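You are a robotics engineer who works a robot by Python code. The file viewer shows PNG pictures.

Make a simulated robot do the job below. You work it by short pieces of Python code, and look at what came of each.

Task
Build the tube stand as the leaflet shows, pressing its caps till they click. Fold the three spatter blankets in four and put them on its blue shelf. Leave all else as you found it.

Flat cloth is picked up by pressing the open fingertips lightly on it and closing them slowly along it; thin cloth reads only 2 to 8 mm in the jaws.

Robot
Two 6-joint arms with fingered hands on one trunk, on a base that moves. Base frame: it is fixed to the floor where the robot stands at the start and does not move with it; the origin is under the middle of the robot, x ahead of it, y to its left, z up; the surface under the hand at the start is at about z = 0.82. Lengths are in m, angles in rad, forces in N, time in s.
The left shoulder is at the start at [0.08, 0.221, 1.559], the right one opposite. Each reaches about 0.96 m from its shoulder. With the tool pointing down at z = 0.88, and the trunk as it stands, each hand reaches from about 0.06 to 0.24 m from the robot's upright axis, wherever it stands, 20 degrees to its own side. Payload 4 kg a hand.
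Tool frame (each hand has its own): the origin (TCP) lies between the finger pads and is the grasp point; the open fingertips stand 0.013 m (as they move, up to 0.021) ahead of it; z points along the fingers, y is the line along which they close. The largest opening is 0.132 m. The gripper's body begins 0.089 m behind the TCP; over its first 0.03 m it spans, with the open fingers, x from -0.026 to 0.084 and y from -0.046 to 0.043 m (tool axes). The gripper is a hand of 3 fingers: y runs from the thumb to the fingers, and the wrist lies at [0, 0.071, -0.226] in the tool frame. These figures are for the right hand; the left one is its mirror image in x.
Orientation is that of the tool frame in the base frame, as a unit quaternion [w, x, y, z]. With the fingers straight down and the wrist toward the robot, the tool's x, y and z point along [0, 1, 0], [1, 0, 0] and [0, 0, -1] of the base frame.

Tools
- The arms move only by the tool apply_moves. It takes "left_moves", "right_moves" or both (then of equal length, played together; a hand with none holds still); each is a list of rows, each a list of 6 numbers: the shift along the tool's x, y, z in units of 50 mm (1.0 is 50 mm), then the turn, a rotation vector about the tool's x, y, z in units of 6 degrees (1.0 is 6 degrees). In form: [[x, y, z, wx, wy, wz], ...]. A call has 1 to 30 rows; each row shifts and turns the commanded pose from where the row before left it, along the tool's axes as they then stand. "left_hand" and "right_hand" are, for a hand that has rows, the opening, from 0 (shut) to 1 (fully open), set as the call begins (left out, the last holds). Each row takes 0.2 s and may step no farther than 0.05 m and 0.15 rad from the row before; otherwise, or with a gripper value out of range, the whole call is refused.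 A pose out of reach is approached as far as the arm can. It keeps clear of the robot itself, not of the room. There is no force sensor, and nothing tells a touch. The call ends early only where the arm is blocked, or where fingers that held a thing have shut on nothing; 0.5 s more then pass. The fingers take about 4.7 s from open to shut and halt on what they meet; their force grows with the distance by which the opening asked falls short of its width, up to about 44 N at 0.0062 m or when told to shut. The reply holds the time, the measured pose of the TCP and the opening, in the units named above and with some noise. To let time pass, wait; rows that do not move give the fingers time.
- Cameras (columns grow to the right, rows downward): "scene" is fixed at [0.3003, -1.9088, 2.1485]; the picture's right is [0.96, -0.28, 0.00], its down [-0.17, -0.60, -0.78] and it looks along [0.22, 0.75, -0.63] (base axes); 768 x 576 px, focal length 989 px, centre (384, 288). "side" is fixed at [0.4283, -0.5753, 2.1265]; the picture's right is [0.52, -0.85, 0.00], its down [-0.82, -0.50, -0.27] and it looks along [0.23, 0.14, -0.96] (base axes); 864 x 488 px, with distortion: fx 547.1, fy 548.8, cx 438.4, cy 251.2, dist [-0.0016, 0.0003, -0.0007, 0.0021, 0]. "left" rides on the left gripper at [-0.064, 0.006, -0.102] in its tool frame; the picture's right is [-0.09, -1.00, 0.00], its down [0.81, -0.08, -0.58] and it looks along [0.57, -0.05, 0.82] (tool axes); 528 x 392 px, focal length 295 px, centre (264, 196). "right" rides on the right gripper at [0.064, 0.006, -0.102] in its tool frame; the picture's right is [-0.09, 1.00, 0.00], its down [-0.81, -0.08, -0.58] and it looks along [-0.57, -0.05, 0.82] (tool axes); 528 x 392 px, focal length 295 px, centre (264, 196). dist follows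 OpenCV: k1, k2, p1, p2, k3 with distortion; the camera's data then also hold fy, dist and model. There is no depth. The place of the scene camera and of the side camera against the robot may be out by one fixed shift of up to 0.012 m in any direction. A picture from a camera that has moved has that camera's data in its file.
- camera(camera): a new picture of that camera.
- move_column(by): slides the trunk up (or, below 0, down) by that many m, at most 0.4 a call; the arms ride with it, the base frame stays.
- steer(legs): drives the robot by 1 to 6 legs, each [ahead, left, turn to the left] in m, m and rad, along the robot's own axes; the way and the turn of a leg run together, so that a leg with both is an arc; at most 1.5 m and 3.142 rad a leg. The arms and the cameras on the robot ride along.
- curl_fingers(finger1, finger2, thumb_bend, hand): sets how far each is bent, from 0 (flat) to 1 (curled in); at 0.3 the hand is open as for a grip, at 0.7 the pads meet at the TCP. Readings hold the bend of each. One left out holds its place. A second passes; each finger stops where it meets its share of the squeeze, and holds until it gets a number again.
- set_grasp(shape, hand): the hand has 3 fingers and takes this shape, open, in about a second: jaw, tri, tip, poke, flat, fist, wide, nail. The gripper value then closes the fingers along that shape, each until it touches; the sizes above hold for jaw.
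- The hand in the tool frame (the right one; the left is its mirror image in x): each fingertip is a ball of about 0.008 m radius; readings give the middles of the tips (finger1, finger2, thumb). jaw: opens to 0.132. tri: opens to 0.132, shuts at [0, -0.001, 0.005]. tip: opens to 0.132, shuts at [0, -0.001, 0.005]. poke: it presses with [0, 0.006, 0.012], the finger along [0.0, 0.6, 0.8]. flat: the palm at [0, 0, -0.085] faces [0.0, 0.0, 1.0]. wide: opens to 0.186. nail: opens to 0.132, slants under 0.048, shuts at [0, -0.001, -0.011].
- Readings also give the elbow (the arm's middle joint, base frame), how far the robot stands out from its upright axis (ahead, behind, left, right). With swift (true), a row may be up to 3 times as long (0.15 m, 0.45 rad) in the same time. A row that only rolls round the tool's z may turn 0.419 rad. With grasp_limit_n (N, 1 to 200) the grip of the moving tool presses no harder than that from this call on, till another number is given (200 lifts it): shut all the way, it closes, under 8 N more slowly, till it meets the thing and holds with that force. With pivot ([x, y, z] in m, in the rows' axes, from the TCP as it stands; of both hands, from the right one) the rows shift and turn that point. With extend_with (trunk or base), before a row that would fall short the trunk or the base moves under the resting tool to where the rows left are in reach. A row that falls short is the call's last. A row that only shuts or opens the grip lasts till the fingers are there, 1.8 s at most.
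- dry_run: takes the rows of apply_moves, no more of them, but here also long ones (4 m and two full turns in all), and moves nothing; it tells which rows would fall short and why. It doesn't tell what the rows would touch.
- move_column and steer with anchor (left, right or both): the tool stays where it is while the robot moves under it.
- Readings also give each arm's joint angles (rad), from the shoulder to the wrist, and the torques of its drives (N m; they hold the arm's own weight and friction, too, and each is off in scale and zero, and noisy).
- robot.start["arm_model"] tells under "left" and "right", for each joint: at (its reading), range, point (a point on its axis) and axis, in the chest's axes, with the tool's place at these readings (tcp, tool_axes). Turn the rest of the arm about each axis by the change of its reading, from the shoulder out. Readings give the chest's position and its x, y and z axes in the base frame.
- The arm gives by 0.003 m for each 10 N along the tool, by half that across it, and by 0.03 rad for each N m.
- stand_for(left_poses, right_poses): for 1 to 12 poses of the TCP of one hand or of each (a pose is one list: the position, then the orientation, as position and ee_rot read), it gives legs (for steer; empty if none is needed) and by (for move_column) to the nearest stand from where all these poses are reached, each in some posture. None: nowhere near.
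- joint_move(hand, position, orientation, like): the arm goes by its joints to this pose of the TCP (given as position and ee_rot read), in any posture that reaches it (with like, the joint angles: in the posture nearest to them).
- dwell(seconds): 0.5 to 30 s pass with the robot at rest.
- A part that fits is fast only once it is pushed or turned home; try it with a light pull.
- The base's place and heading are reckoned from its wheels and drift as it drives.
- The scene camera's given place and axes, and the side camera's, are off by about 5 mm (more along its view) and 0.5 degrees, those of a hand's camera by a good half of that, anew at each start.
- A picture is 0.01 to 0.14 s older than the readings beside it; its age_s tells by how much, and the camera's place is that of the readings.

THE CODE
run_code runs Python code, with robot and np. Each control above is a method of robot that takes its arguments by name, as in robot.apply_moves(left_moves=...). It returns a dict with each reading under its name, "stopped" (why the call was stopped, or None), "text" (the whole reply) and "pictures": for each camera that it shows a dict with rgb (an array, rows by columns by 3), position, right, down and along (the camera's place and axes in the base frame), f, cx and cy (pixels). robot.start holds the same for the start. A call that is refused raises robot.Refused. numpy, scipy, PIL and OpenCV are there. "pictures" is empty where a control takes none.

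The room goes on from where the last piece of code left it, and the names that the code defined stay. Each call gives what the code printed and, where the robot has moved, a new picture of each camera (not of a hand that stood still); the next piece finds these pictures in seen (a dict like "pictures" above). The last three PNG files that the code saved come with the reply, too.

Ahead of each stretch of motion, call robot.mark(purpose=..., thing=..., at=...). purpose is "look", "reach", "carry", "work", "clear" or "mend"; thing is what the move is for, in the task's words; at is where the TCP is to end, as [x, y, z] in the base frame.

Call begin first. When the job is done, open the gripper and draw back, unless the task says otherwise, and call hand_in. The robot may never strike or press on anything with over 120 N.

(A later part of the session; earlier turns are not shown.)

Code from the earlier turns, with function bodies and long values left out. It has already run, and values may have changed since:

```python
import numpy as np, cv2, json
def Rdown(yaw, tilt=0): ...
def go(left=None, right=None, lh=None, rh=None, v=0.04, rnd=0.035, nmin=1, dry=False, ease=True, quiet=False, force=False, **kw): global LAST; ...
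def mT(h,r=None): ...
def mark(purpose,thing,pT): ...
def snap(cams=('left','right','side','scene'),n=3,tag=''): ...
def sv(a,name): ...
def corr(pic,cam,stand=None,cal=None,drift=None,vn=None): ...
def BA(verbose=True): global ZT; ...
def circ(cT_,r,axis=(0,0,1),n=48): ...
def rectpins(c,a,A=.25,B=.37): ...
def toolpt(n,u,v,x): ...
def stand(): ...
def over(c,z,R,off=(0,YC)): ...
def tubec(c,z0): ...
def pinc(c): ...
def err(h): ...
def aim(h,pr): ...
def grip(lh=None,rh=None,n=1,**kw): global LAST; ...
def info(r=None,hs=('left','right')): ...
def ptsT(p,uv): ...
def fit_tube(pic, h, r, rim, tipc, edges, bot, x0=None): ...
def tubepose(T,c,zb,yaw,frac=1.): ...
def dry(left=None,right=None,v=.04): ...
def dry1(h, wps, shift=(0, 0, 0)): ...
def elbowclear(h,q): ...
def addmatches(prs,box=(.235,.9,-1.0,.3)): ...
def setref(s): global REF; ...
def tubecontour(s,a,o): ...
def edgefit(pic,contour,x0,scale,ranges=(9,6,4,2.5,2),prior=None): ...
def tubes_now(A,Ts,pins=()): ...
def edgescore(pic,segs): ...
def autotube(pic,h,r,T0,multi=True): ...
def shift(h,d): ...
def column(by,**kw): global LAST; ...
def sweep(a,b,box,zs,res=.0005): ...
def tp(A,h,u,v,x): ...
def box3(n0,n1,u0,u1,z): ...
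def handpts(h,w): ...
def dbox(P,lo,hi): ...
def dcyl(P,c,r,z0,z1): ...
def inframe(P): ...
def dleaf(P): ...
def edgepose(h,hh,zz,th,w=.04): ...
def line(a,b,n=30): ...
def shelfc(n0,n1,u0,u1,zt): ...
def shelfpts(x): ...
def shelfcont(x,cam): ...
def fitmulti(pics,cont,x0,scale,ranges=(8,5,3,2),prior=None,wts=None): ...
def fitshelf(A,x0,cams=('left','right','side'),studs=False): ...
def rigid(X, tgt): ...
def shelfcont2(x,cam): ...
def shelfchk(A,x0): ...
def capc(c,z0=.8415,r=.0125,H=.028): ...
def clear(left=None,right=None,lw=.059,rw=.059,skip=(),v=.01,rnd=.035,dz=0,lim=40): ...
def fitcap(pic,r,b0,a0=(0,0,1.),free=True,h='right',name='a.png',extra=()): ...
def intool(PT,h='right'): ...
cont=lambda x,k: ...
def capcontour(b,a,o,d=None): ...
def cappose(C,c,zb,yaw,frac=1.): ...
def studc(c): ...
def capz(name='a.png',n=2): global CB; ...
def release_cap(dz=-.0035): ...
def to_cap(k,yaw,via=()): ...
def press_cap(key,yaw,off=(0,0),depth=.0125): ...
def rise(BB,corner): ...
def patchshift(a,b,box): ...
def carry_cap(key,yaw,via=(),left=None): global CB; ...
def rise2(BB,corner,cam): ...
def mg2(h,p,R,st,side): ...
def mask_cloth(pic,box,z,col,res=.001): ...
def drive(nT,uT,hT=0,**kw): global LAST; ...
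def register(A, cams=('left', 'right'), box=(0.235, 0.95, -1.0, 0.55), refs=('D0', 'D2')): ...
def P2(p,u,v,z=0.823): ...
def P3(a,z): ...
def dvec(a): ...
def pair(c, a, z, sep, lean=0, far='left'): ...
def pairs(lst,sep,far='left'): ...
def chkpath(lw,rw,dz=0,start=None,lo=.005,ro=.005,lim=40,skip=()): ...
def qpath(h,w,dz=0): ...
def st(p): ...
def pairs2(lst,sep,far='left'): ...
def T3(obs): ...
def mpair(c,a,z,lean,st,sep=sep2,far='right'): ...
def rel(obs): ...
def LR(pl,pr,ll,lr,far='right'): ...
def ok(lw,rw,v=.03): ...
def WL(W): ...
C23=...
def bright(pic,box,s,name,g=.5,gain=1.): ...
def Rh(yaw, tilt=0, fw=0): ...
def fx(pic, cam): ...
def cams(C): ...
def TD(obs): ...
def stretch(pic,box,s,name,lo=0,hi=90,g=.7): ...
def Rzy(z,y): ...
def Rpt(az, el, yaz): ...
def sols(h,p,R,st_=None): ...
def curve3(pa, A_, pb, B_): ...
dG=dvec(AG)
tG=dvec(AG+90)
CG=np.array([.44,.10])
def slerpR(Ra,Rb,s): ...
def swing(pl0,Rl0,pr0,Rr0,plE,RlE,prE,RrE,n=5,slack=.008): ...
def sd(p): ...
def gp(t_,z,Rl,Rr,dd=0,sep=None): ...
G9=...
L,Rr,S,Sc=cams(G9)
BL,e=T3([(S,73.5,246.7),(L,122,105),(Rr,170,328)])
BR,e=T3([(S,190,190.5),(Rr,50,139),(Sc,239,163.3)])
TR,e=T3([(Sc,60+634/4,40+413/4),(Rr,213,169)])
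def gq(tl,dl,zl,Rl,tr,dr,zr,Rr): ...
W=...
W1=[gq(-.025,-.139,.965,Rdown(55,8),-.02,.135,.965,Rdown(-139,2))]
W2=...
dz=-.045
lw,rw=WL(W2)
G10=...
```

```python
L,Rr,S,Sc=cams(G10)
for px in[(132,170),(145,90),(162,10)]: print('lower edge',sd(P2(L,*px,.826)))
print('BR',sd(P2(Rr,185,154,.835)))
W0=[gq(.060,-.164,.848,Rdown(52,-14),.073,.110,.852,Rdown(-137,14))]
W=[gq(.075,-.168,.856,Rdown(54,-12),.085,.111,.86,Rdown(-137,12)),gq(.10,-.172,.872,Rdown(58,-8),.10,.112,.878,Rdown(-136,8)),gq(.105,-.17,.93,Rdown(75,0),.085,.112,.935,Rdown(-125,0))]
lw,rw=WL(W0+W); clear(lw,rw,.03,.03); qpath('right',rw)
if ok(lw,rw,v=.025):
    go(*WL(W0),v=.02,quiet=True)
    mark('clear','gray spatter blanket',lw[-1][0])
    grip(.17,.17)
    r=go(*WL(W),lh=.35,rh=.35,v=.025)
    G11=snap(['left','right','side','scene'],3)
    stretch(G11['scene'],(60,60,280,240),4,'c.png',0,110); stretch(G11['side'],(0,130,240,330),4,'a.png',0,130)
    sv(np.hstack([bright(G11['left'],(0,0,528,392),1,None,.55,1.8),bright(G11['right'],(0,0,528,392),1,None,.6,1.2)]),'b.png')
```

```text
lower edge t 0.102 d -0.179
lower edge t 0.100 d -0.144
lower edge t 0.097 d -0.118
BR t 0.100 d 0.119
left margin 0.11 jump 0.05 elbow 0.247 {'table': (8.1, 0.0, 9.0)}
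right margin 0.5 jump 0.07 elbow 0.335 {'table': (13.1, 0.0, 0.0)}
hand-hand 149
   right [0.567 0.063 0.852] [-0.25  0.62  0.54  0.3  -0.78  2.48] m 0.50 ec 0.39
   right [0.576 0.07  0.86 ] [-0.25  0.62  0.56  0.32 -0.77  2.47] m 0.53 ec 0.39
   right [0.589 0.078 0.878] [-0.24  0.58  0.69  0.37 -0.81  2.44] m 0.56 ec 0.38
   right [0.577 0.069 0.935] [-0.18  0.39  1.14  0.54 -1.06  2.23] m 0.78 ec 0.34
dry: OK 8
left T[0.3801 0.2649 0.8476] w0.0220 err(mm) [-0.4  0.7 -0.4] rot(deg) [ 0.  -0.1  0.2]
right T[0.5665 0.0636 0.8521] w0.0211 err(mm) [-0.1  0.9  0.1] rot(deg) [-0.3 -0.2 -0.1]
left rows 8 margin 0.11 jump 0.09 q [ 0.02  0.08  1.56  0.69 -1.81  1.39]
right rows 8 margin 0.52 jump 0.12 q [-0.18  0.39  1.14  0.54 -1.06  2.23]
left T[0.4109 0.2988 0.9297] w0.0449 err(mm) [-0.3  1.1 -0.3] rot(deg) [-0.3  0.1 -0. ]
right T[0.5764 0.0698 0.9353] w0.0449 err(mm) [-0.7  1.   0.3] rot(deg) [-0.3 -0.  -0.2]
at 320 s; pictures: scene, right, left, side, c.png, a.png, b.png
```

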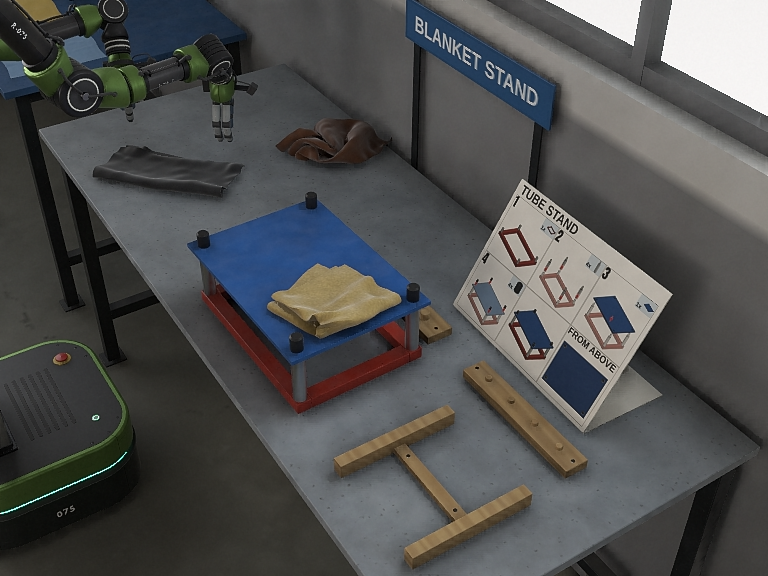

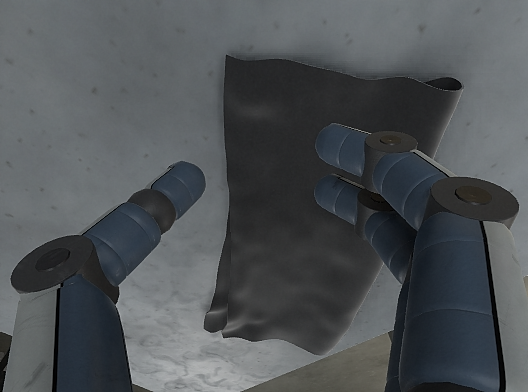

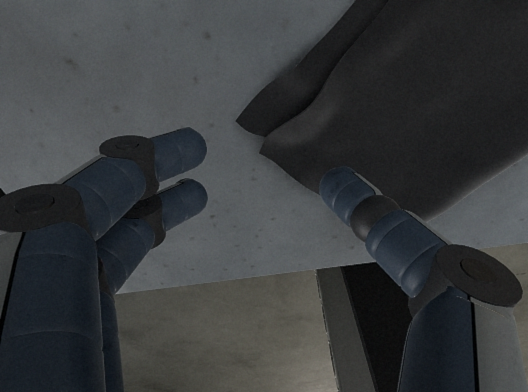

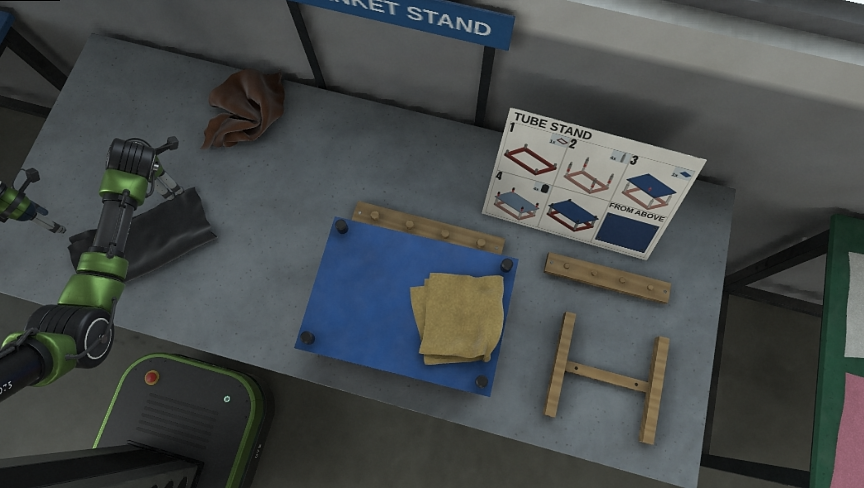

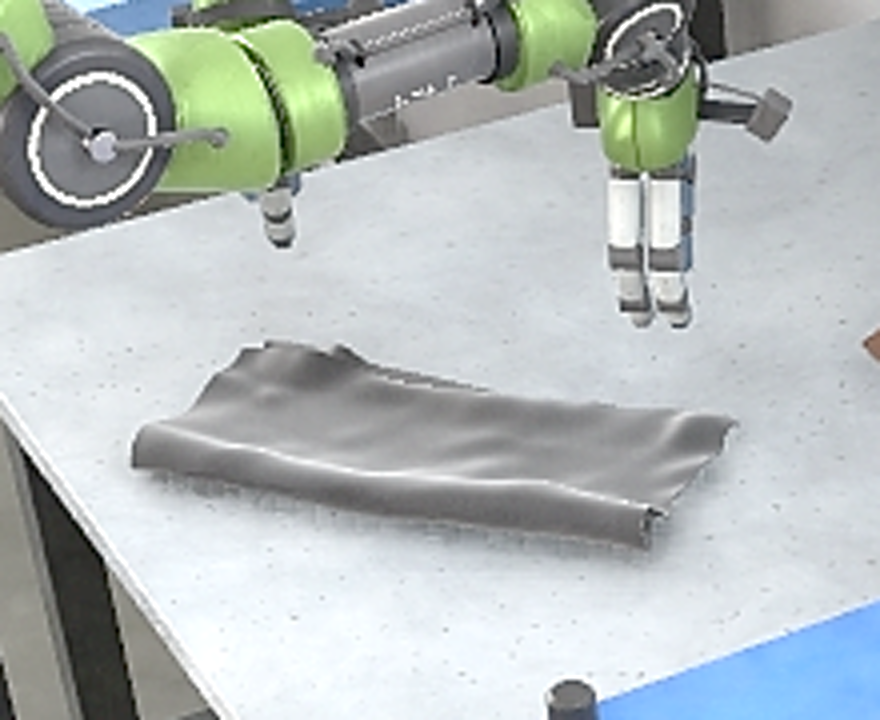

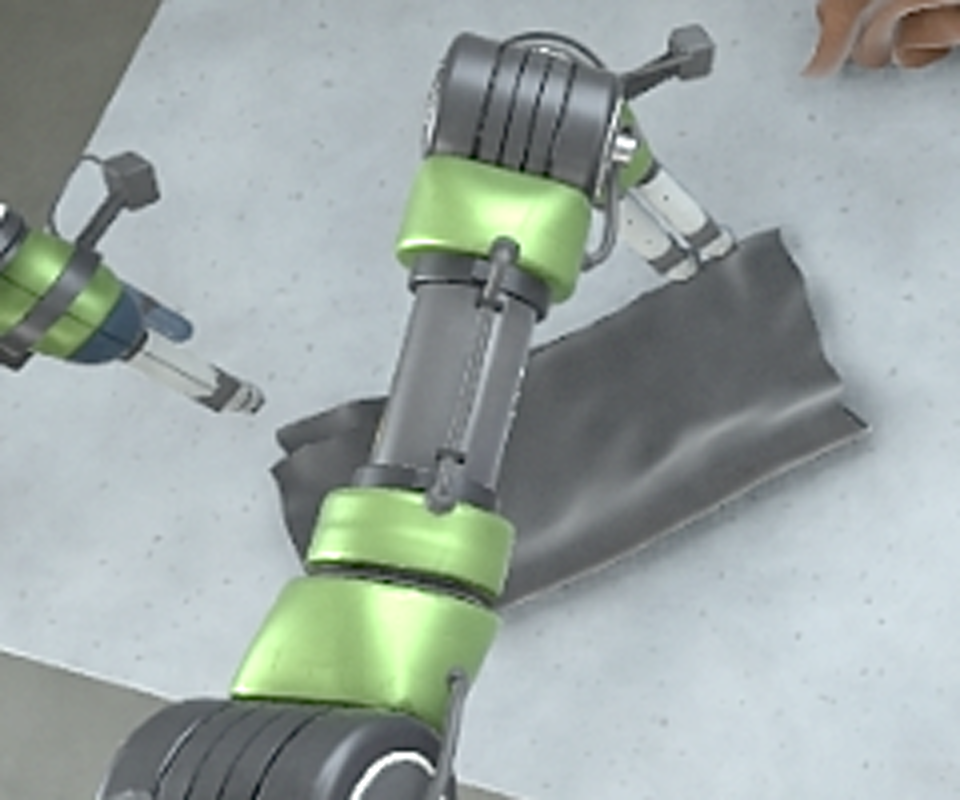

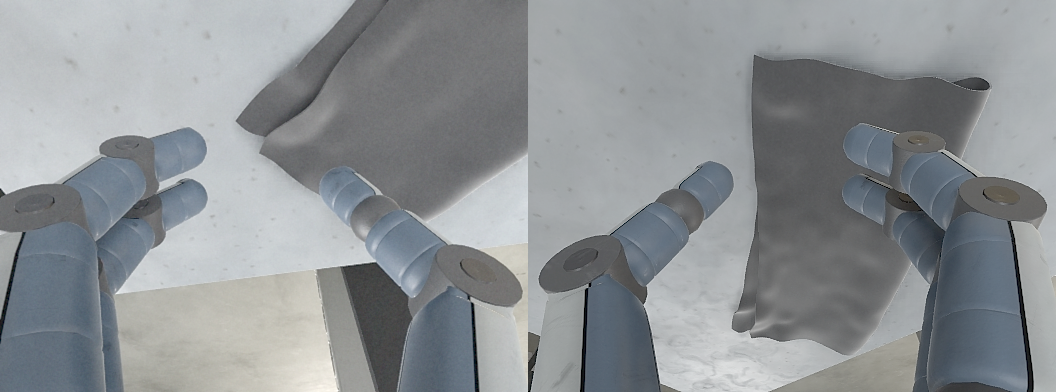

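```python
L,Rr,S,Sc=cams(G11)
Q={}
for k,o in dict(TR=[(Rr,226,55),(S,194.5,187.3),(Sc,244,165.5)],TL=[(L,259,151),(Rr,223,336),(S,68,247.5)],BL=[(L,235,121),(Rr,204,328),(S,69,238.5)],SR=[(Rr,463,86),(S,217.5,237),(Sc,222,194)],SL=[(Rr,322,355),(Sc,93,173)]).items():
    Q[k],e=T3(o); print(k,Q[k],e,sd(Q[k]))
for px in[(224,130),(228,200),(225,260)]: print('free edge',sd(P2(Rr,*px,.83)))
for px in[(190,249),(160,266),(130,280)]: print('spine',sd(P2(S,*px,.831)))
print(np.linalg.norm(Q['SR']-Q['SL']),np.linalg.norm(Q['TR']-Q['TL']))
```

```text
TR [0.6111 0.0686 0.8251] [1.8 0.9 1.7] t 0.111 d 0.134
TL [0.3765 0.3075 0.8272] [0.6 1.  0.8] t 0.085 d -0.200
BL [0.3994 0.3209 0.8207] [0.9 1.  1.1] t 0.111 d -0.195
SR [ 0.4998 -0.0417  0.838 ] [2.7 3.7 1.9] t -0.045 d 0.147
SL [0.2716 0.225  0.836 ] [3.9 3.9] t -0.049 d -0.204
free edge t 0.109 d 0.085
free edge t 0.100 d 0.022
free edge t 0.096 d -0.054
spine t -0.046 d 0.077
spine t -0.057 d -0.003
spine t -0.061 d -0.080
0.3510101565482116 0.3348354521253686
at 320 s; pictures: none, as the robot has not moved
```

```python
pLg=CG+.082*tG-.048*dG; pRg=CG-.043*tG-.040*dG; sep3=np.linalg.norm(pLg-pRg); c3=(pLg+pRg)/2; A3=np.degrees(np.arctan2(*(pLg-pRg)[::-1])); print(pLg,pRg,sep3,A3)
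(pl3,Rl3),(pr3,Rr3)=pair(c3,A3,.87,sep3,0,'left')
lw=[(np.array([.46,.27,.93]),Rdown(105)),(pl3+np.r_[tG,0]*.01+[0,0,.03],Rl3),(pl3,Rl3)]
rw=[(np.array([.45,.04,.93]),Rdown(-85,2)),(pr3-np.r_[tG,0]*.01+[0,0,.02],Rr3),(pr3,Rr3)]
clear(lw,rw,.07,.07); qpath('right',rw); ok(lw,rw); ok(lw+[(P3(pl3,.834),Rl3)],rw+[(P3(pr3,.834),Rr3)])
st_=stand()
for z,a,l in[(.835,A3,0),(.9,A3,3),(.95,A3-3,8),(1.0,A3-12,8),(1.05,20,6),(1.11,0,0)]: print(z,mpair(c3,a,z,l,st_,sep3,'left'))
for st_ in [(0,-.5,0,1.585),(0,-.58,0,1.585),(-.05,-.55,0,1.585)]:
    print('stand',st_)
    for u,z,l in [(-.42,1.14,0),(-.5,1.12,-10),(-.58,1.10,-18),(-.68,1.02,-25)]: print('  ',u,z,l,mpair((.465,u),0,z,l,st_,sep3,'left'))
```

```text
[0.472  0.1895] [0.3813 0.103 ] 0.1252557383915004 43.66193557551982
left margin 0.2 jump 0.03 elbow 0.248 {'table': (35.5, 0.98, 9.0)}
right margin 0.22 jump 0.03 elbow 0.244 {'table': (35.5, 0.98, 9.0)}
hand-hand -5
   right [0.45 0.04 0.93] [-0.14  0.14  1.49  0.66 -1.58  1.66] m 0.43 ec 0.26
   right [0.374 0.097 0.89 ] [-0.31  0.11  1.4   0.64 -1.8   1.2 ] m 0.21 ec 0.24
   right [0.381 0.103 0.87 ] [-0.32  0.15  1.3   0.64 -1.74  1.16] m 0.27 ec 0.25
dry: OK 18
dry: OK 19
0.835 l m0.66 ec0.25 [-0.3  0.1  1.2  0.5 -0.8  2.3] | r m0.36 ec0.26 [-0.3  0.2  1.2  0.6 -1.6  1.1]
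0.9 l m0.58 ec0.23 [-0.3  0.1  1.5  0.5 -0.9  2.4] | r m0.22 ec0.24 [-0.4  0.1  1.4  0.6 -1.8  1.2]
0.95 l m0.64 ec0.23 [-0.2  0.   1.6  0.6 -1.   2.4] | r m0.16 ec0.23 [-0.4  0.1  1.6  0.6 -1.8  1.4]
1.0 l m0.71 ec0.24 [-0.2  0.1  1.7  0.6 -1.2  2.3] | r m0.13 ec0.23 [-0.4  0.1  1.8  0.6 -1.9  1.6]
1.05 l m0.55 ec0.27 [-0.2  0.2  1.7  0.7 -1.5  2.2] | r m0.13 ec0.23 [-0.4  0.1  1.9  0.6 -1.9  1.9]
1.11 l m0.22 ec0.32 [-0.3  0.4  1.7  0.7 -1.8  2.1] | r m0.23 ec0.23 [-0.4  0.1  2.1  0.6 -1.8  2.3]
stand (0, -0.5, 0, 1.585)
   -0.42 1.14 0 l m0.15 ec0.30 [-0.2  0.3  1.8  0.7 -1.9  2. ] | r m0.35 ec0.23 [-0.6  0.1  2.   0.6 -1.7  2.4]
   -0.5 1.12 -10 l m0.25 ec0.30 [-0.4  0.3  1.7  0.5 -1.8  2.1] | r m0.37 ec0.20 [-0.3 -0.1  2.1  0.8 -1.6  2.1]
   -0.58 1.1 -18 l m0.35 ec0.31 [-0.6  0.5  1.4  0.3 -1.7  2.2] | r m0.26 ec0.18 [-0.  -0.1  2.1  1.  -1.7  1.9]
   -0.68 1.02 -25 l m0.60 ec0.35 [-0.8  0.8  0.6  0.2 -1.2  2.3] | r m0.09 ec0.19 [ 0.4 -0.1  1.7  1.1 -1.9  1.5]
stand (0, -0.58, 0, 1.585)
   -0.42 1.14 0 l m0.04 ec0.30 [ 0.   0.2  1.8  0.8 -2.   1.9] | r m0.45 ec0.24 [-0.8  0.2  1.8  0.5 -1.6  2.5]
   -0.5 1.12 -10 l m0.15 ec0.29 [-0.2  0.3  1.8  0.5 -1.9  2. ] | r m0.50 ec0.21 [-0.5  0.   2.   0.7 -1.5  2.3]
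   -0.58 1.1 -18 l m0.26 ec0.30 [-0.5  0.4  1.6  0.3 -1.8  2.1] | r m0.45 ec0.19 [-0.3 -0.1  2.   1.  -1.6  2. ]
   -0.68 1.02 -25 l m0.57 ec0.32 [-0.7  0.5  1.1  0.2 -1.4  2.2] | r m0.30 ec0.18 [ 0.1 -0.2  1.8  1.1 -1.7  1.6]
stand (-0.05, -0.55, 0, 1.585)
   -0.42 1.14 0 l m0.12 ec0.34 [-0.   0.4  1.6  0.7 -1.9  1.9] | r m0.42 ec0.26 [-0.6  0.3  1.8  0.5 -1.6  2.4]
   -0.5 1.12 -10 l m0.23 ec0.33 [-0.3  0.4  1.5  0.5 -1.8  2. ] | r m0.44 ec0.24 [-0.4  0.1  1.9  0.8 -1.6  2.2]
   -0.58 1.1 -18 l m0.34 ec0.34 [-0.5  0.5  1.3  0.3 -1.7  2.1] | r m0.37 ec0.22 [-0.1  0.   1.9  1.  -1.6  1.9]
   -0.68 1.02 -25 l m0.54 ec0.38 [-0.7  0.8  0.6  0.2 -1.2  2.2] | r m0.24 ec0.22 [ 0.2 -0.   1.6  1.1 -1.8  1.6]
at 320 s; pictures: scene, side
```

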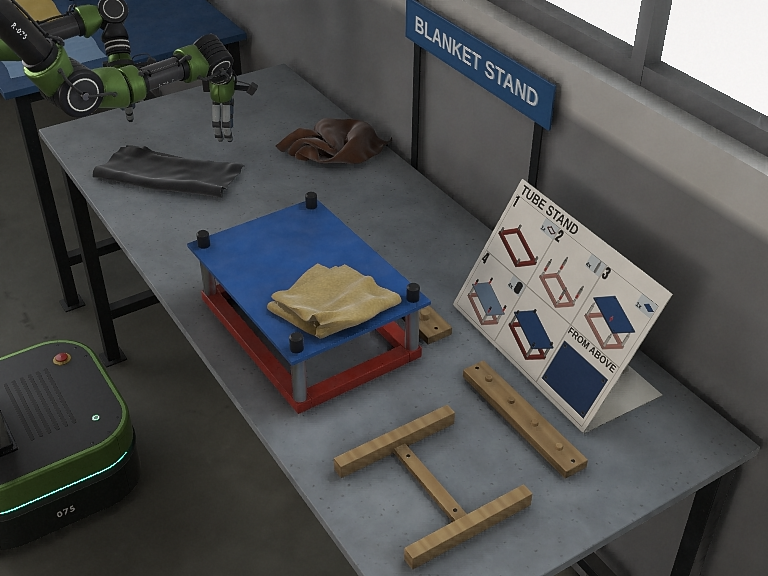

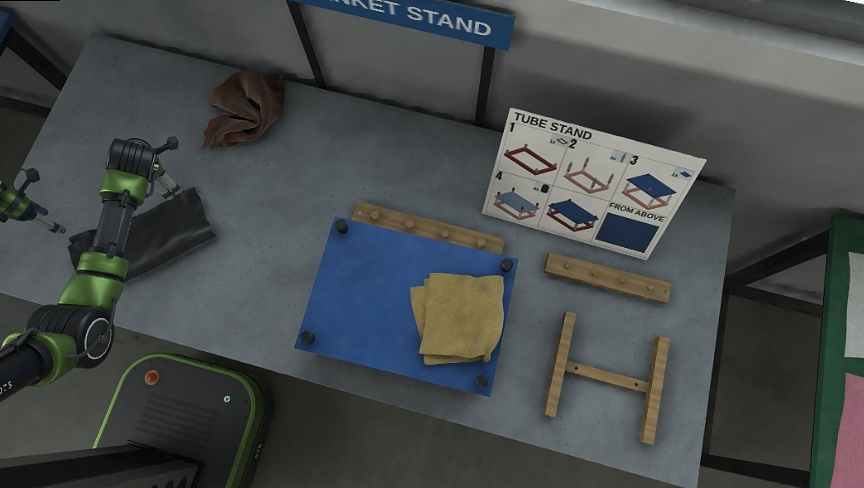

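```python
pLg=CG+.084*tG-.048*dG; pRg=CG-.046*tG-.040*dG; sep3=np.linalg.norm(pLg-pRg); c3=(pLg+pRg)/2; A3=np.degrees(np.arctan2(*(pLg-pRg)[::-1]))
(pl3,Rl3),(pr3,Rr3)=pair(c3,A3,.872,sep3,0,'left')
lw=[(np.array([.46,.27,.93]),Rdown(105)),(pl3+np.r_[tG,0]*.012+[0,0,.03],Rl3),(pl3,Rl3)]
rw=[(np.array([.45,.04,.93]),Rdown(-85,2)),(pr3-np.r_[tG,0]*.012+[0,0,.02],Rr3),(pr3,Rr3)]
if ok(lw,rw,v=.04):
    mark('reach','gray spatter blanket',P3(pl3,.835))
    r=go(lw,rw,lh=.53,rh=.53)
    G12=snap(['left','right','side','scene'],2)
    stretch(G12['scene'],(60,60,280,240),4,'c.png',0,110)
    sv(np.hstack([bright(G12['left'],(0,0,528,392),1,None,.55,1.8),bright(G12['right'],(0,0,528,392),1,None,.6,1.2)]),'b.png')
```

```text
dry: OK 14
left rows 14 margin 0.22 jump 0.12 q [-0.28  0.13  1.33  0.45 -0.89  2.41]
right rows 14 margin 0.21 jump 0.1 q [-0.32  0.14  1.31  0.64 -1.75  1.17]
left T[0.4725 0.1915 0.8719] w0.0699 err(mm) [-1.   0.7 -0.1] rot(deg) [-0.1 -0.2 -0.1]
right T[0.3778 0.1021 0.8723] w0.0702 err(mm) [-1.2  1.   0.3] rot(deg) [-0.3 -0.2 -0.1]
at 324 s; pictures: scene, right, left, side, c.png, b.png
```

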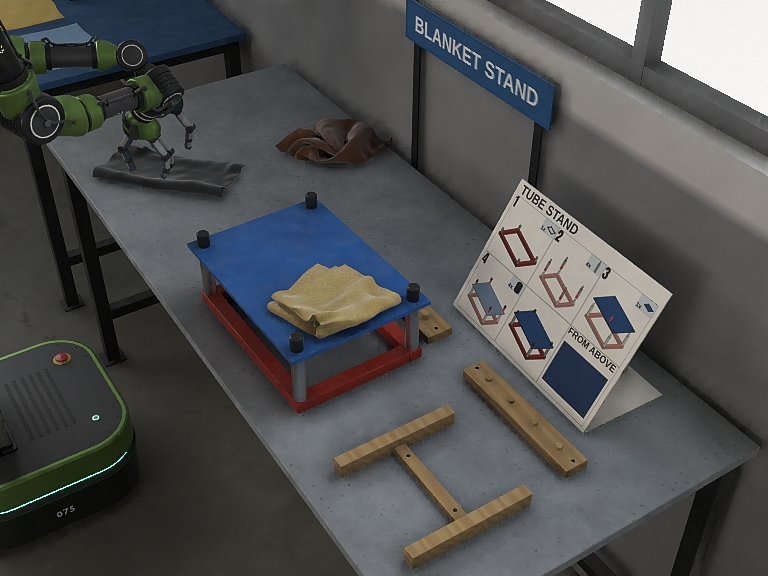

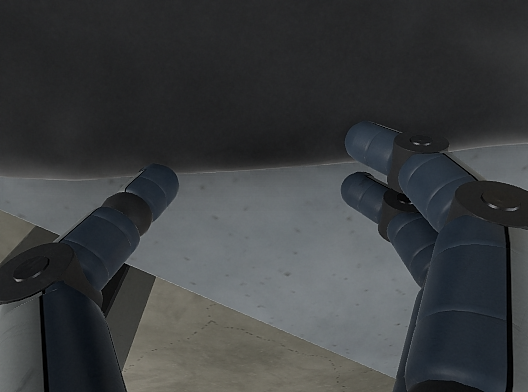

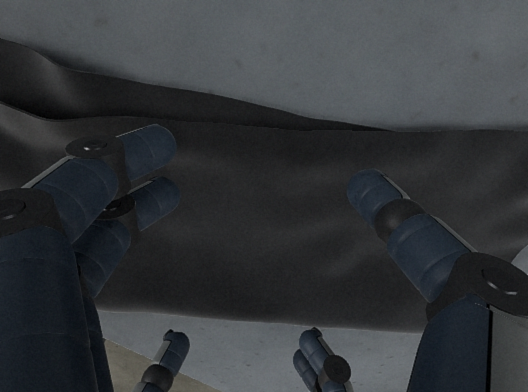

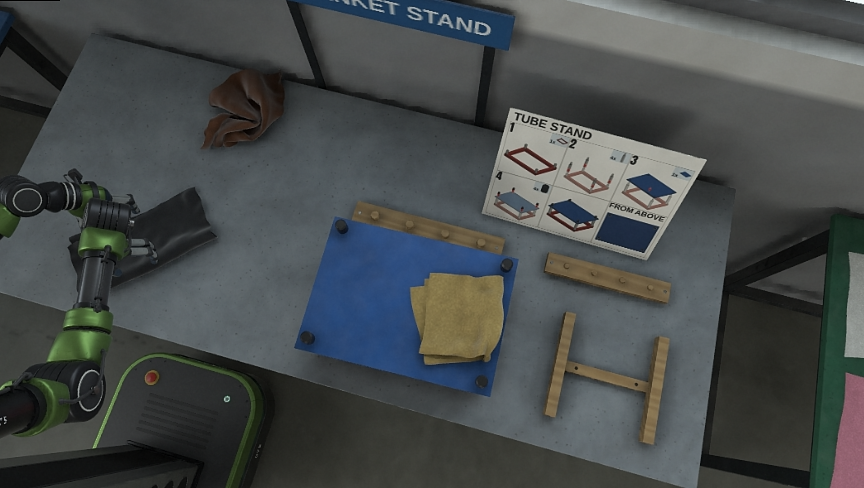

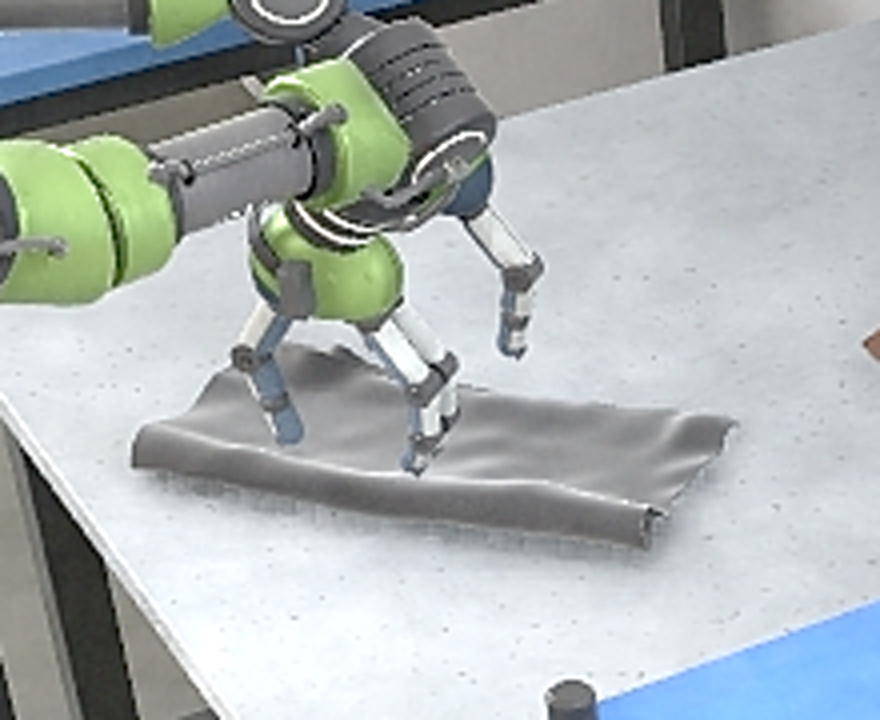

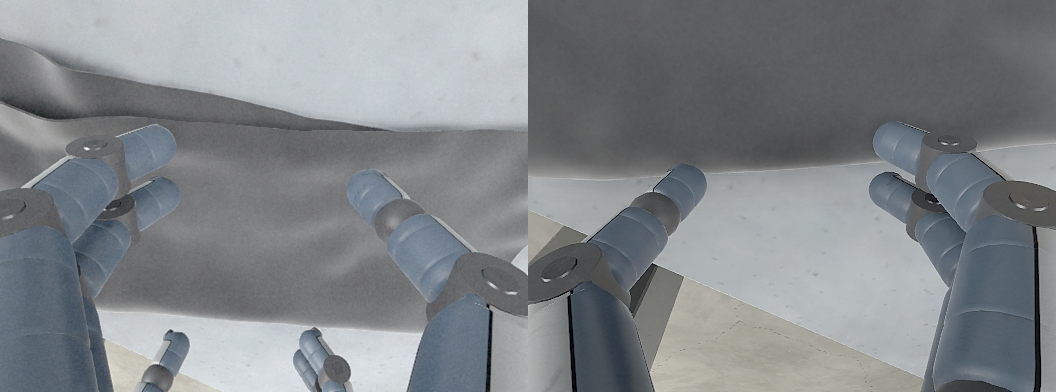

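```python
L,Rr,S,Sc=cams(G12)
for px in[(170,118),(260,125),(350,130)]: print('top edge',sd(P2(L,*px,.828)))
for px in[(170,86),(260,104)]: print('lower edge',sd(P2(L,*px,.824)))
for px in[(180,173),(260,169),(340,161)]: print('spine',sd(P2(Rr,*px,.835)))
for px in[(170,316),(320,326)]: print('spine L',sd(P2(L,*px,.838)))
```

```text
top edge t 0.088 d -0.096
top edge t 0.092 d -0.052
top edge t 0.096 d -0.006
lower edge t 0.103 d -0.097
lower edge t 0.101 d -0.053
spine t -0.064 d -0.087
spine t -0.063 d -0.043
spine t -0.060 d -0.000
spine L t -0.065 d -0.097
spine L t -0.061 d 0.019
at 324 s; pictures: none, as the robot has not moved
```

```python
c3=c3-.005*tG
(pl3,Rl3),(pr3,Rr3)=pair(c3,A3,.8335,sep3,0,'left')
lw=[(P3(pl3,.856),Rl3),(pl3,Rl3)]; rw=[(P3(pr3,.856),Rr3),(pr3,Rr3)]
if ok(lw,rw,v=.015):
    mark('work','gray spatter blanket',pl3)
    r=go(lw,rw,v=.015)
    print(err('left'),err('right'))
    G13=snap(['left','right'],2)
    sv(np.hstack([bright(G13['left'],(0,0,528,392),1,None,.55,1.8),bright(G13['right'],(0,0,528,392),1,None,.6,1.2)]),'b.png')
```

```text
dry: OK 4
left rows 4 margin 0.6 jump 0.05 q [-0.29  0.15  1.18  0.49 -0.77  2.35]
right rows 4 margin 0.28 jump 0.05 q [-0.31  0.16  1.17  0.63 -1.65  1.09]
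left T[0.4695 0.1878 0.8365] w0.0701 err(mm) [-0.2  0.2  3. ] rot(deg) [ 0.1 -0.2 -0.1]
right T[0.3744 0.0985 0.8357] w0.0699 err(mm) [-0.8  0.6  2.2] rot(deg) [-0.2 -0.2 -0.2]
[-0.0002  0.0002  0.003 ] [-0.0008  0.0006  0.0022]
at 325 s; pictures: scene, right, left, side, b.png
```

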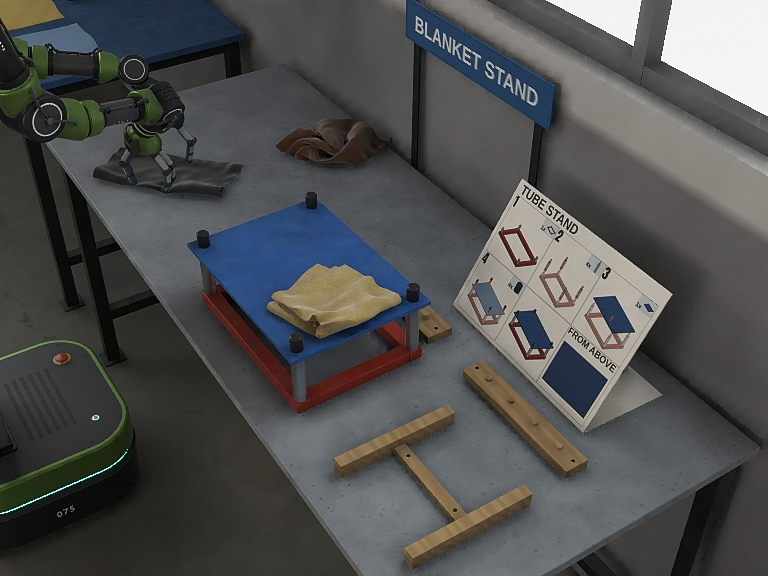

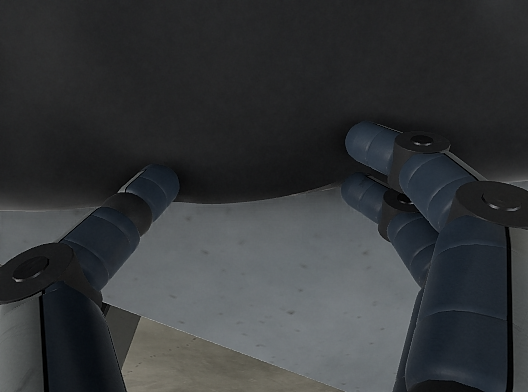

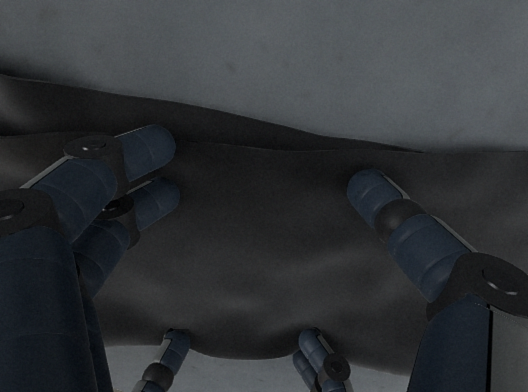

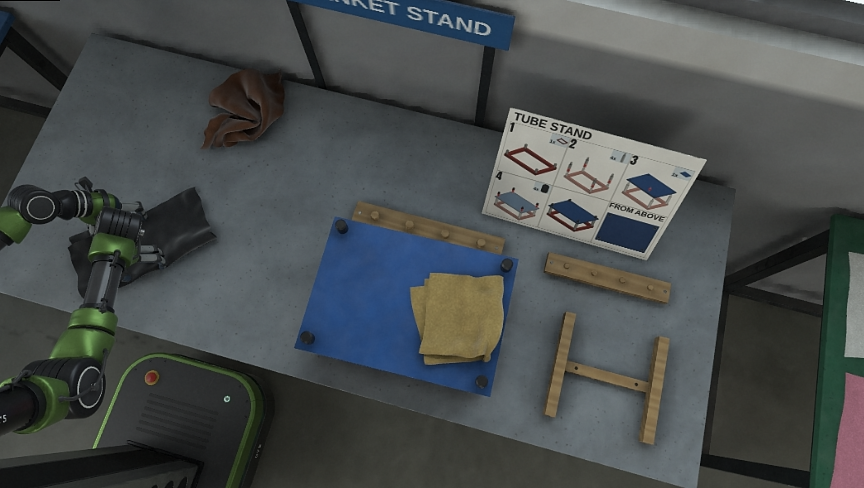

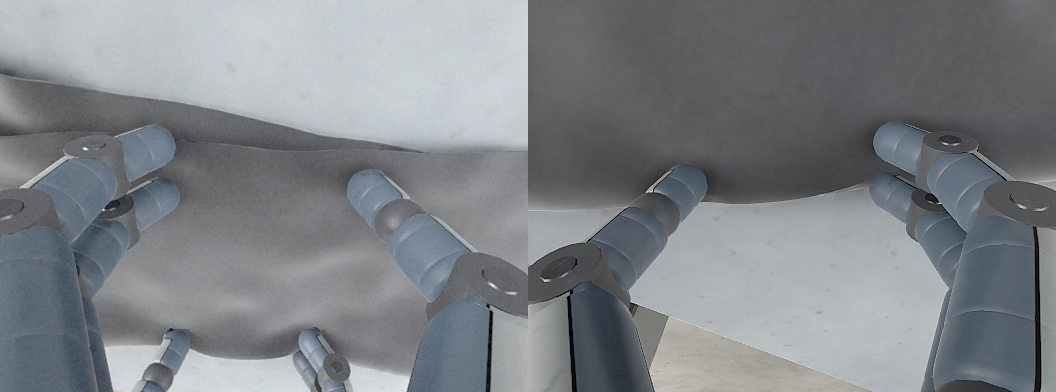

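```python
r=grip(0,0,n=2)
G13=snap(['left','right','scene'],2)
stretch(G13['scene'],(60,80,280,240),4,'c.png',0,110)
sv(np.hstack([bright(G13['left'],(100,60,428,392),1.6,None,.55,1.8),bright(G13['right'],(100,60,428,392),1.6,None,.6,1.2)]),'b.png')
```

```text
left T[0.4696 0.1872 0.836 ] w0.0044 err(mm) [-0.  -0.3  2.5] rot(deg) [-0.2 -0.3 -0.1]
right T[0.3749 0.0981 0.8361] w0.0043 err(mm) [-0.3  0.3  2.6] rot(deg) [-0.3 -0.3 -0.3]
at 329 s; pictures: scene, right, left, side, c.png, b.png
```

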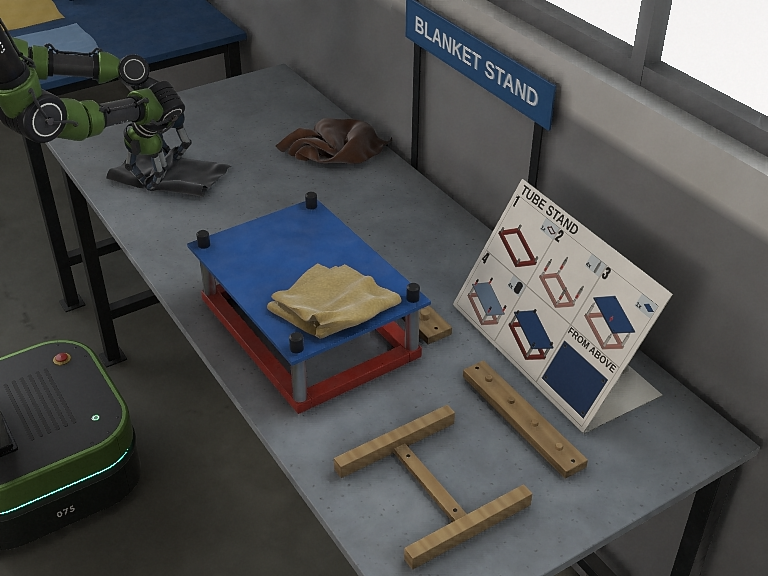

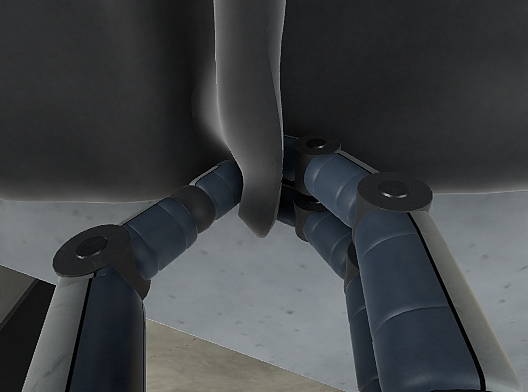

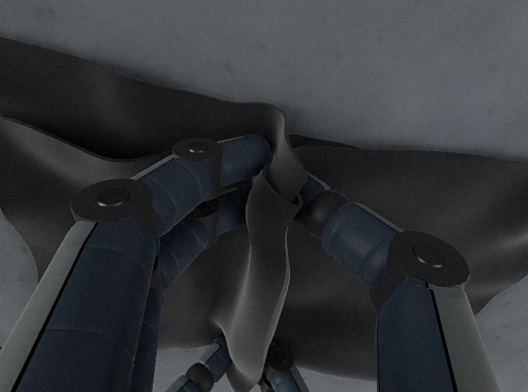

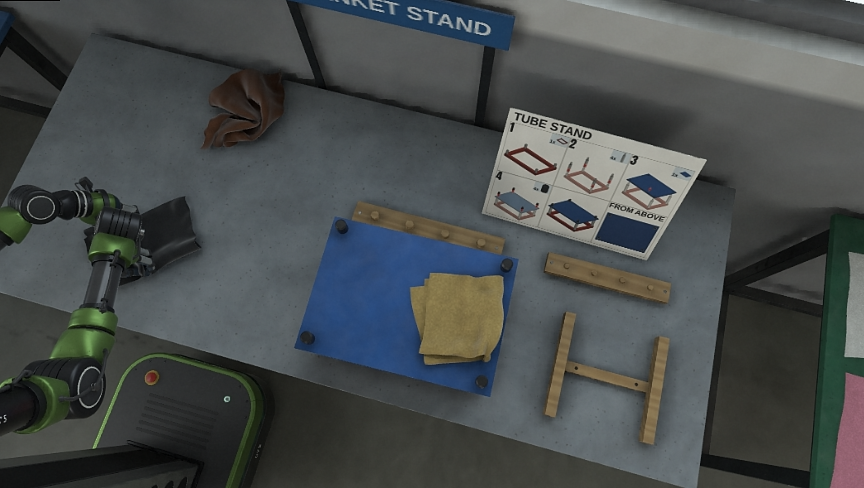

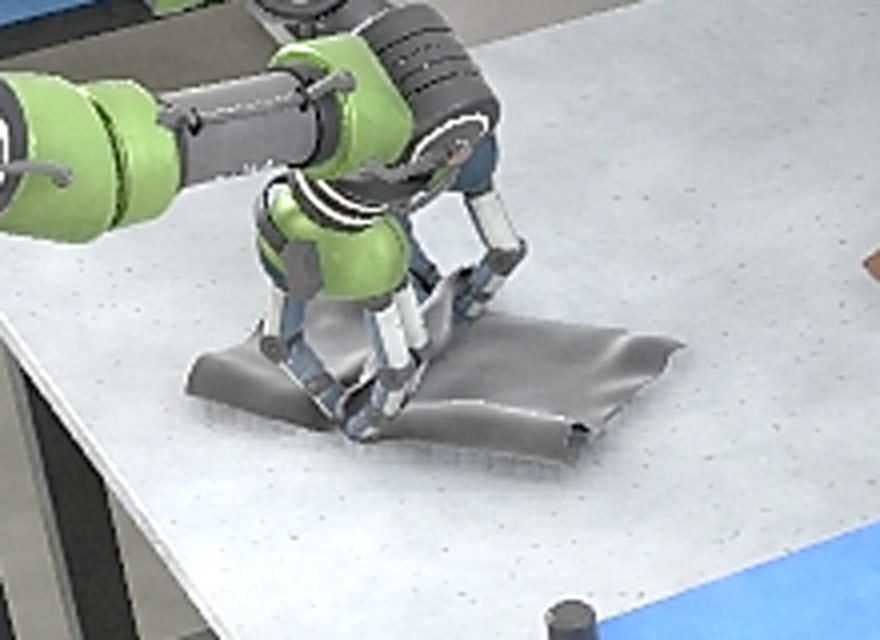

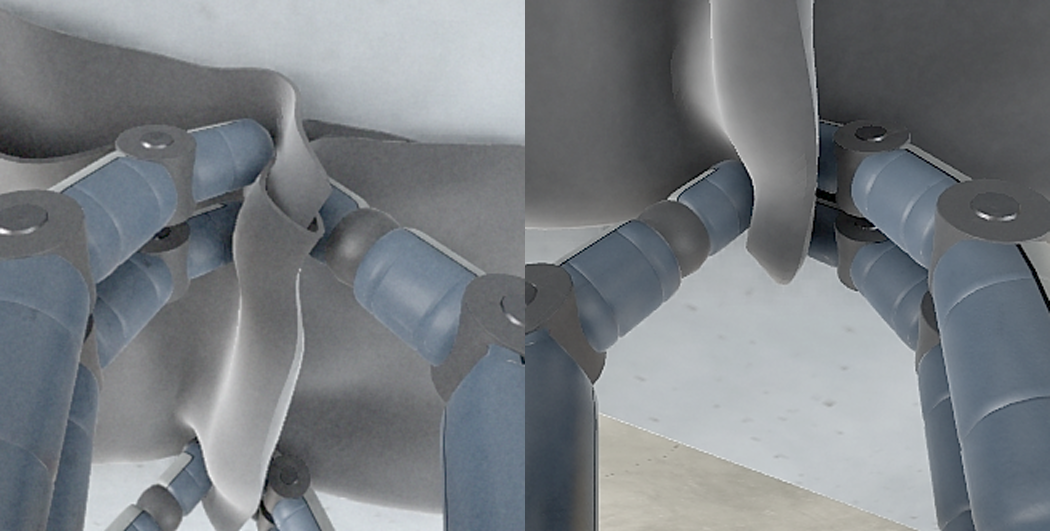

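```python
mark('carry','gray spatter blanket',(.53,-.67,1.02))
r=column(.043)
cc=np.array([.43,.185])
upp=[(c3,A3,.93,2),(c3,A3-2,.975,6),(c3+(cc-c3)*.2,A3-11,1.02,7),(c3+(cc-c3)*.55,17,1.08,5),(cc,1,1.135,0)]
lw,rw=pairs(upp,sep3,'left'); clear(lw,rw,.005,.005)
if ok(lw,rw,v=.032):
    r=go(lw,rw,v=.032)
    G14=snap(['left','right','side','scene'],2)
    stretch(G14['scene'],(40,0,240,180),4,'c.png',0,110)
    sv(np.hstack([bright(G14['left'],(100,20,428,392),1.6,None,.55,1.8),bright(G14['right'],(100,20,428,392),1.6,None,.6,1.2)]),'b.png')
```

```text
left T[0.4693 0.1879 0.8754] w0.0043 err(mm) [-0.4  0.4 -1.3] rot(deg) [-0.1 -0.  -0.1]
right T[0.3747 0.0987 0.8765] w0.0042 err(mm) [-0.6  0.9 -0.2] rot(deg) [-0.3 -0.2 -0.2]
chest 1.584
left margin 0.22 jump 0.04 elbow 0.232 {}
right margin 0.17 jump 0.05 elbow 0.226 {}
hand-hand -1
dry: OK 12
left rows 12 margin 0.22 jump 0.12 q [-0.21  0.34  1.69  0.7  -1.79  2.03]
right rows 12 margin 0.17 jump 0.15 q [-0.52  0.12  1.99  0.6  -1.69  2.3 ]
left T[0.494  0.1877 1.1343] w0.0043 err(mm) [-1.1  1.5 -0.7] rot(deg) [-0.  -0.1  0.2]
right T[0.3641 0.1855 1.1352] w0.0042 err(mm) [-0.8  1.6  0.2] rot(deg) [-0.1 -0.2  0.1]
at 337 s; pictures: scene, right, left, side, c.png, b.png
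```

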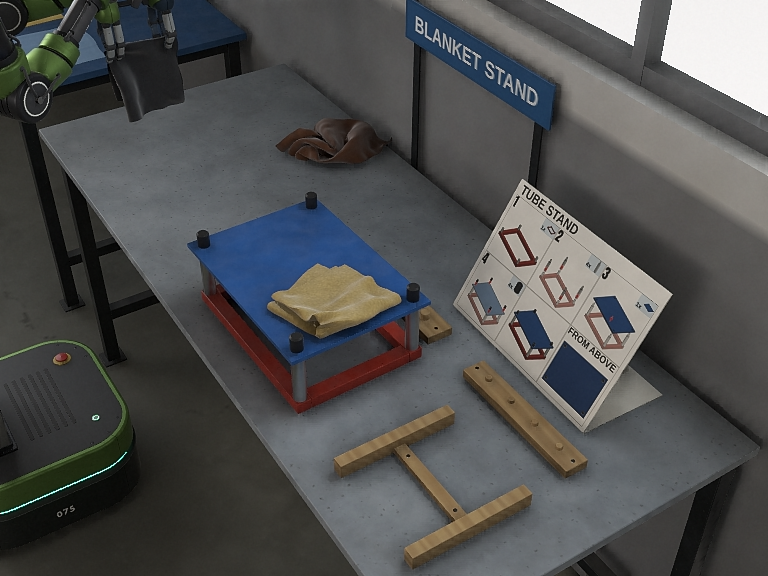

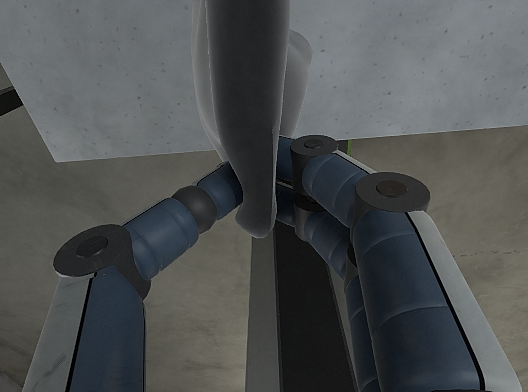

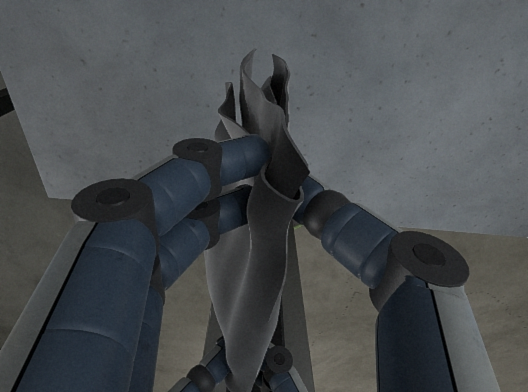

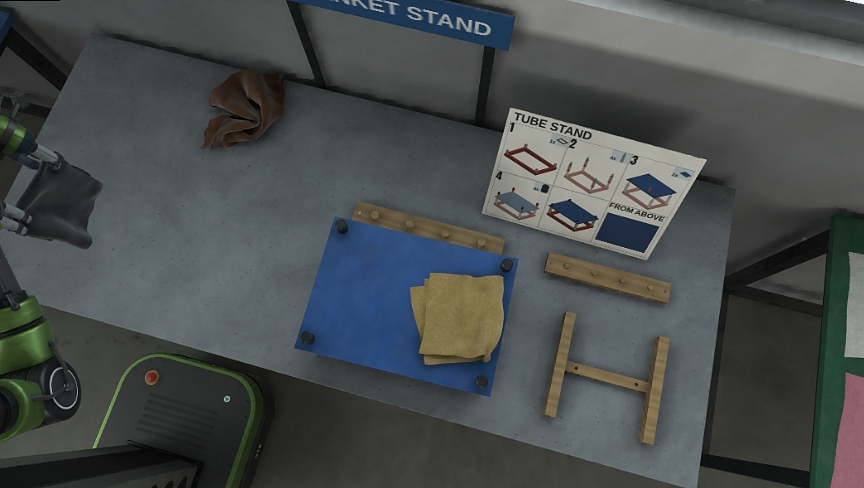

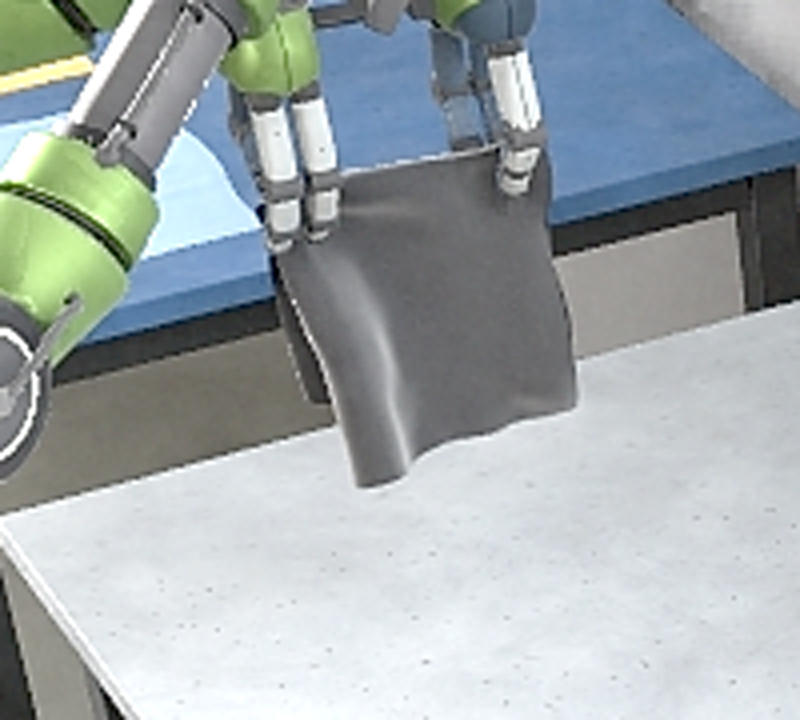

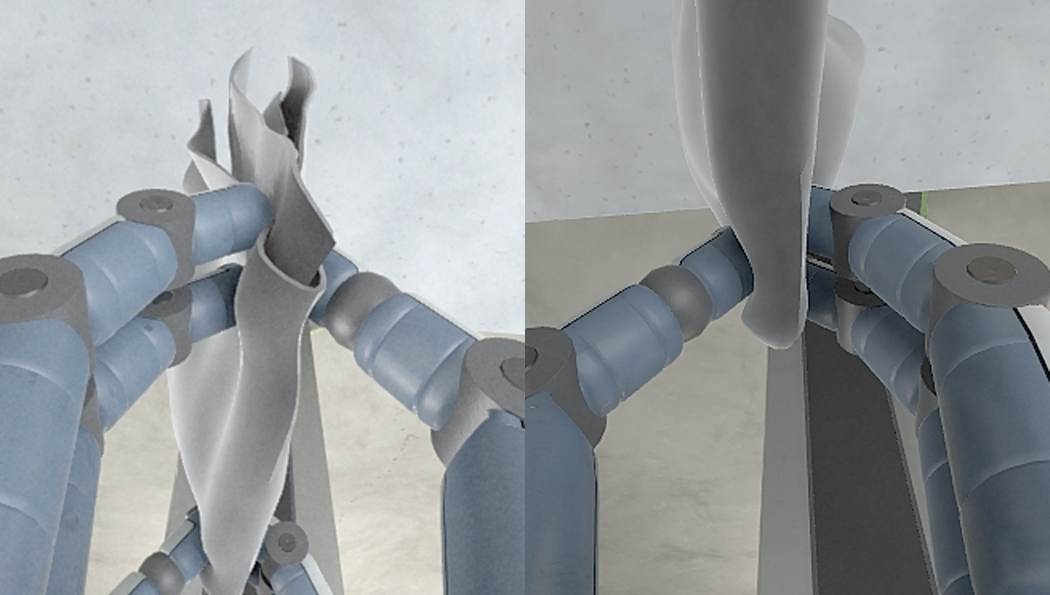

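```python
L,Rr,S,Sc=cams(G14)
cm=(mT('left')[0]+mT('right')[0])/2; aa=1
print('lead outer',rel([(L,282,56),(Sc,184,101.5),(S,102,185)]))
print('lead spine',rel([(Sc,133,121.5),(S,87,249)]))
for z in(-.11,-.125,-.14):
    print(z,'trail spine',(P2(Sc,119,100.5,cm[2]+z)-cm).round(3),'trail outer',(P2(L,228,82,cm[2]+z)-cm).round(3),'trail inner',(P2(L,256,49,cm[2]+z)-cm).round(3))
# yellow pack's relief from the last close views
Ly,Ry,Sy,Scy=[corr(C23[k],k) for k in('left','right','side','scene')]
print('Y spine tip top',T3([(Ly,293,128),(Sy,370+247/5,220+667/5),(Scy,230+166/4,160+546/4)]))
print('Y fold far',T3([(Ry,274,22),(Scy,230+684/4,160+560/4)]))
print('Y wrinkle far',T3([(Ry,172,82),(Scy,230+555/4,160+463/4)]))
print('Y centre peak',T3([(Ry,298,245),(Scy,230+335/4,160+618/4)]))
```

```text
lead outer ('along 0.087 fwd 0.011 z -0.151', array([3. , 2. , 2.2]))
lead spine ('along -0.059 fwd 0.040 z -0.150', array([0.9, 0.9]))
-0.11 trail spine [-0.07 -0.   -0.11] trail outer [ 0.076  0.026 -0.11 ] trail inner [ 0.098  0.009 -0.11 ]
-0.125 trail spine [-0.062  0.028 -0.125] trail outer [ 0.072  0.027 -0.125] trail inner [ 0.096  0.009 -0.125]
-0.14 trail spine [-0.055  0.057 -0.14 ] trail outer [ 0.068  0.028 -0.14 ] trail inner [ 0.094  0.009 -0.14 ]
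Y spine tip top (array([ 0.343 , -0.607 ,  0.9808]), array([2. , 2.3, 0.9]))
Y fold far (array([ 0.5468, -0.7352,  0.9727]), array([0.5, 0.5]))
Y wrinkle far (array([ 0.5279, -0.6486,  0.9832]), array([3.1, 3.1]))
Y centre peak (array([ 0.3682, -0.7226,  1.0109]), array([1.9, 1.9]))
at 337 s; pictures: none, as the robot has not moved
```

```python
drive(-.038,-.565,0)
G15=snap(['left','right','side','scene'],3)
print(register(G15))
stretch(G15['scene'],(200,100,440,350),4,'c.png',0,170,1)
```

```text
left T[ 0.5151 -0.5067  1.1339] w0.0043 err(mm) [0. 0. 0.] rot(deg) [0. 0. 0.]
right T[ 0.385  -0.5077  1.1349] w0.0042 err(mm) [0. 0. 0.] rot(deg) [0. 0. 0.]
[-0.0324 -0.5625  0.0065  1.5841]
few 0
None
at 342 s; pictures: scene, right, left, side, c.png
```

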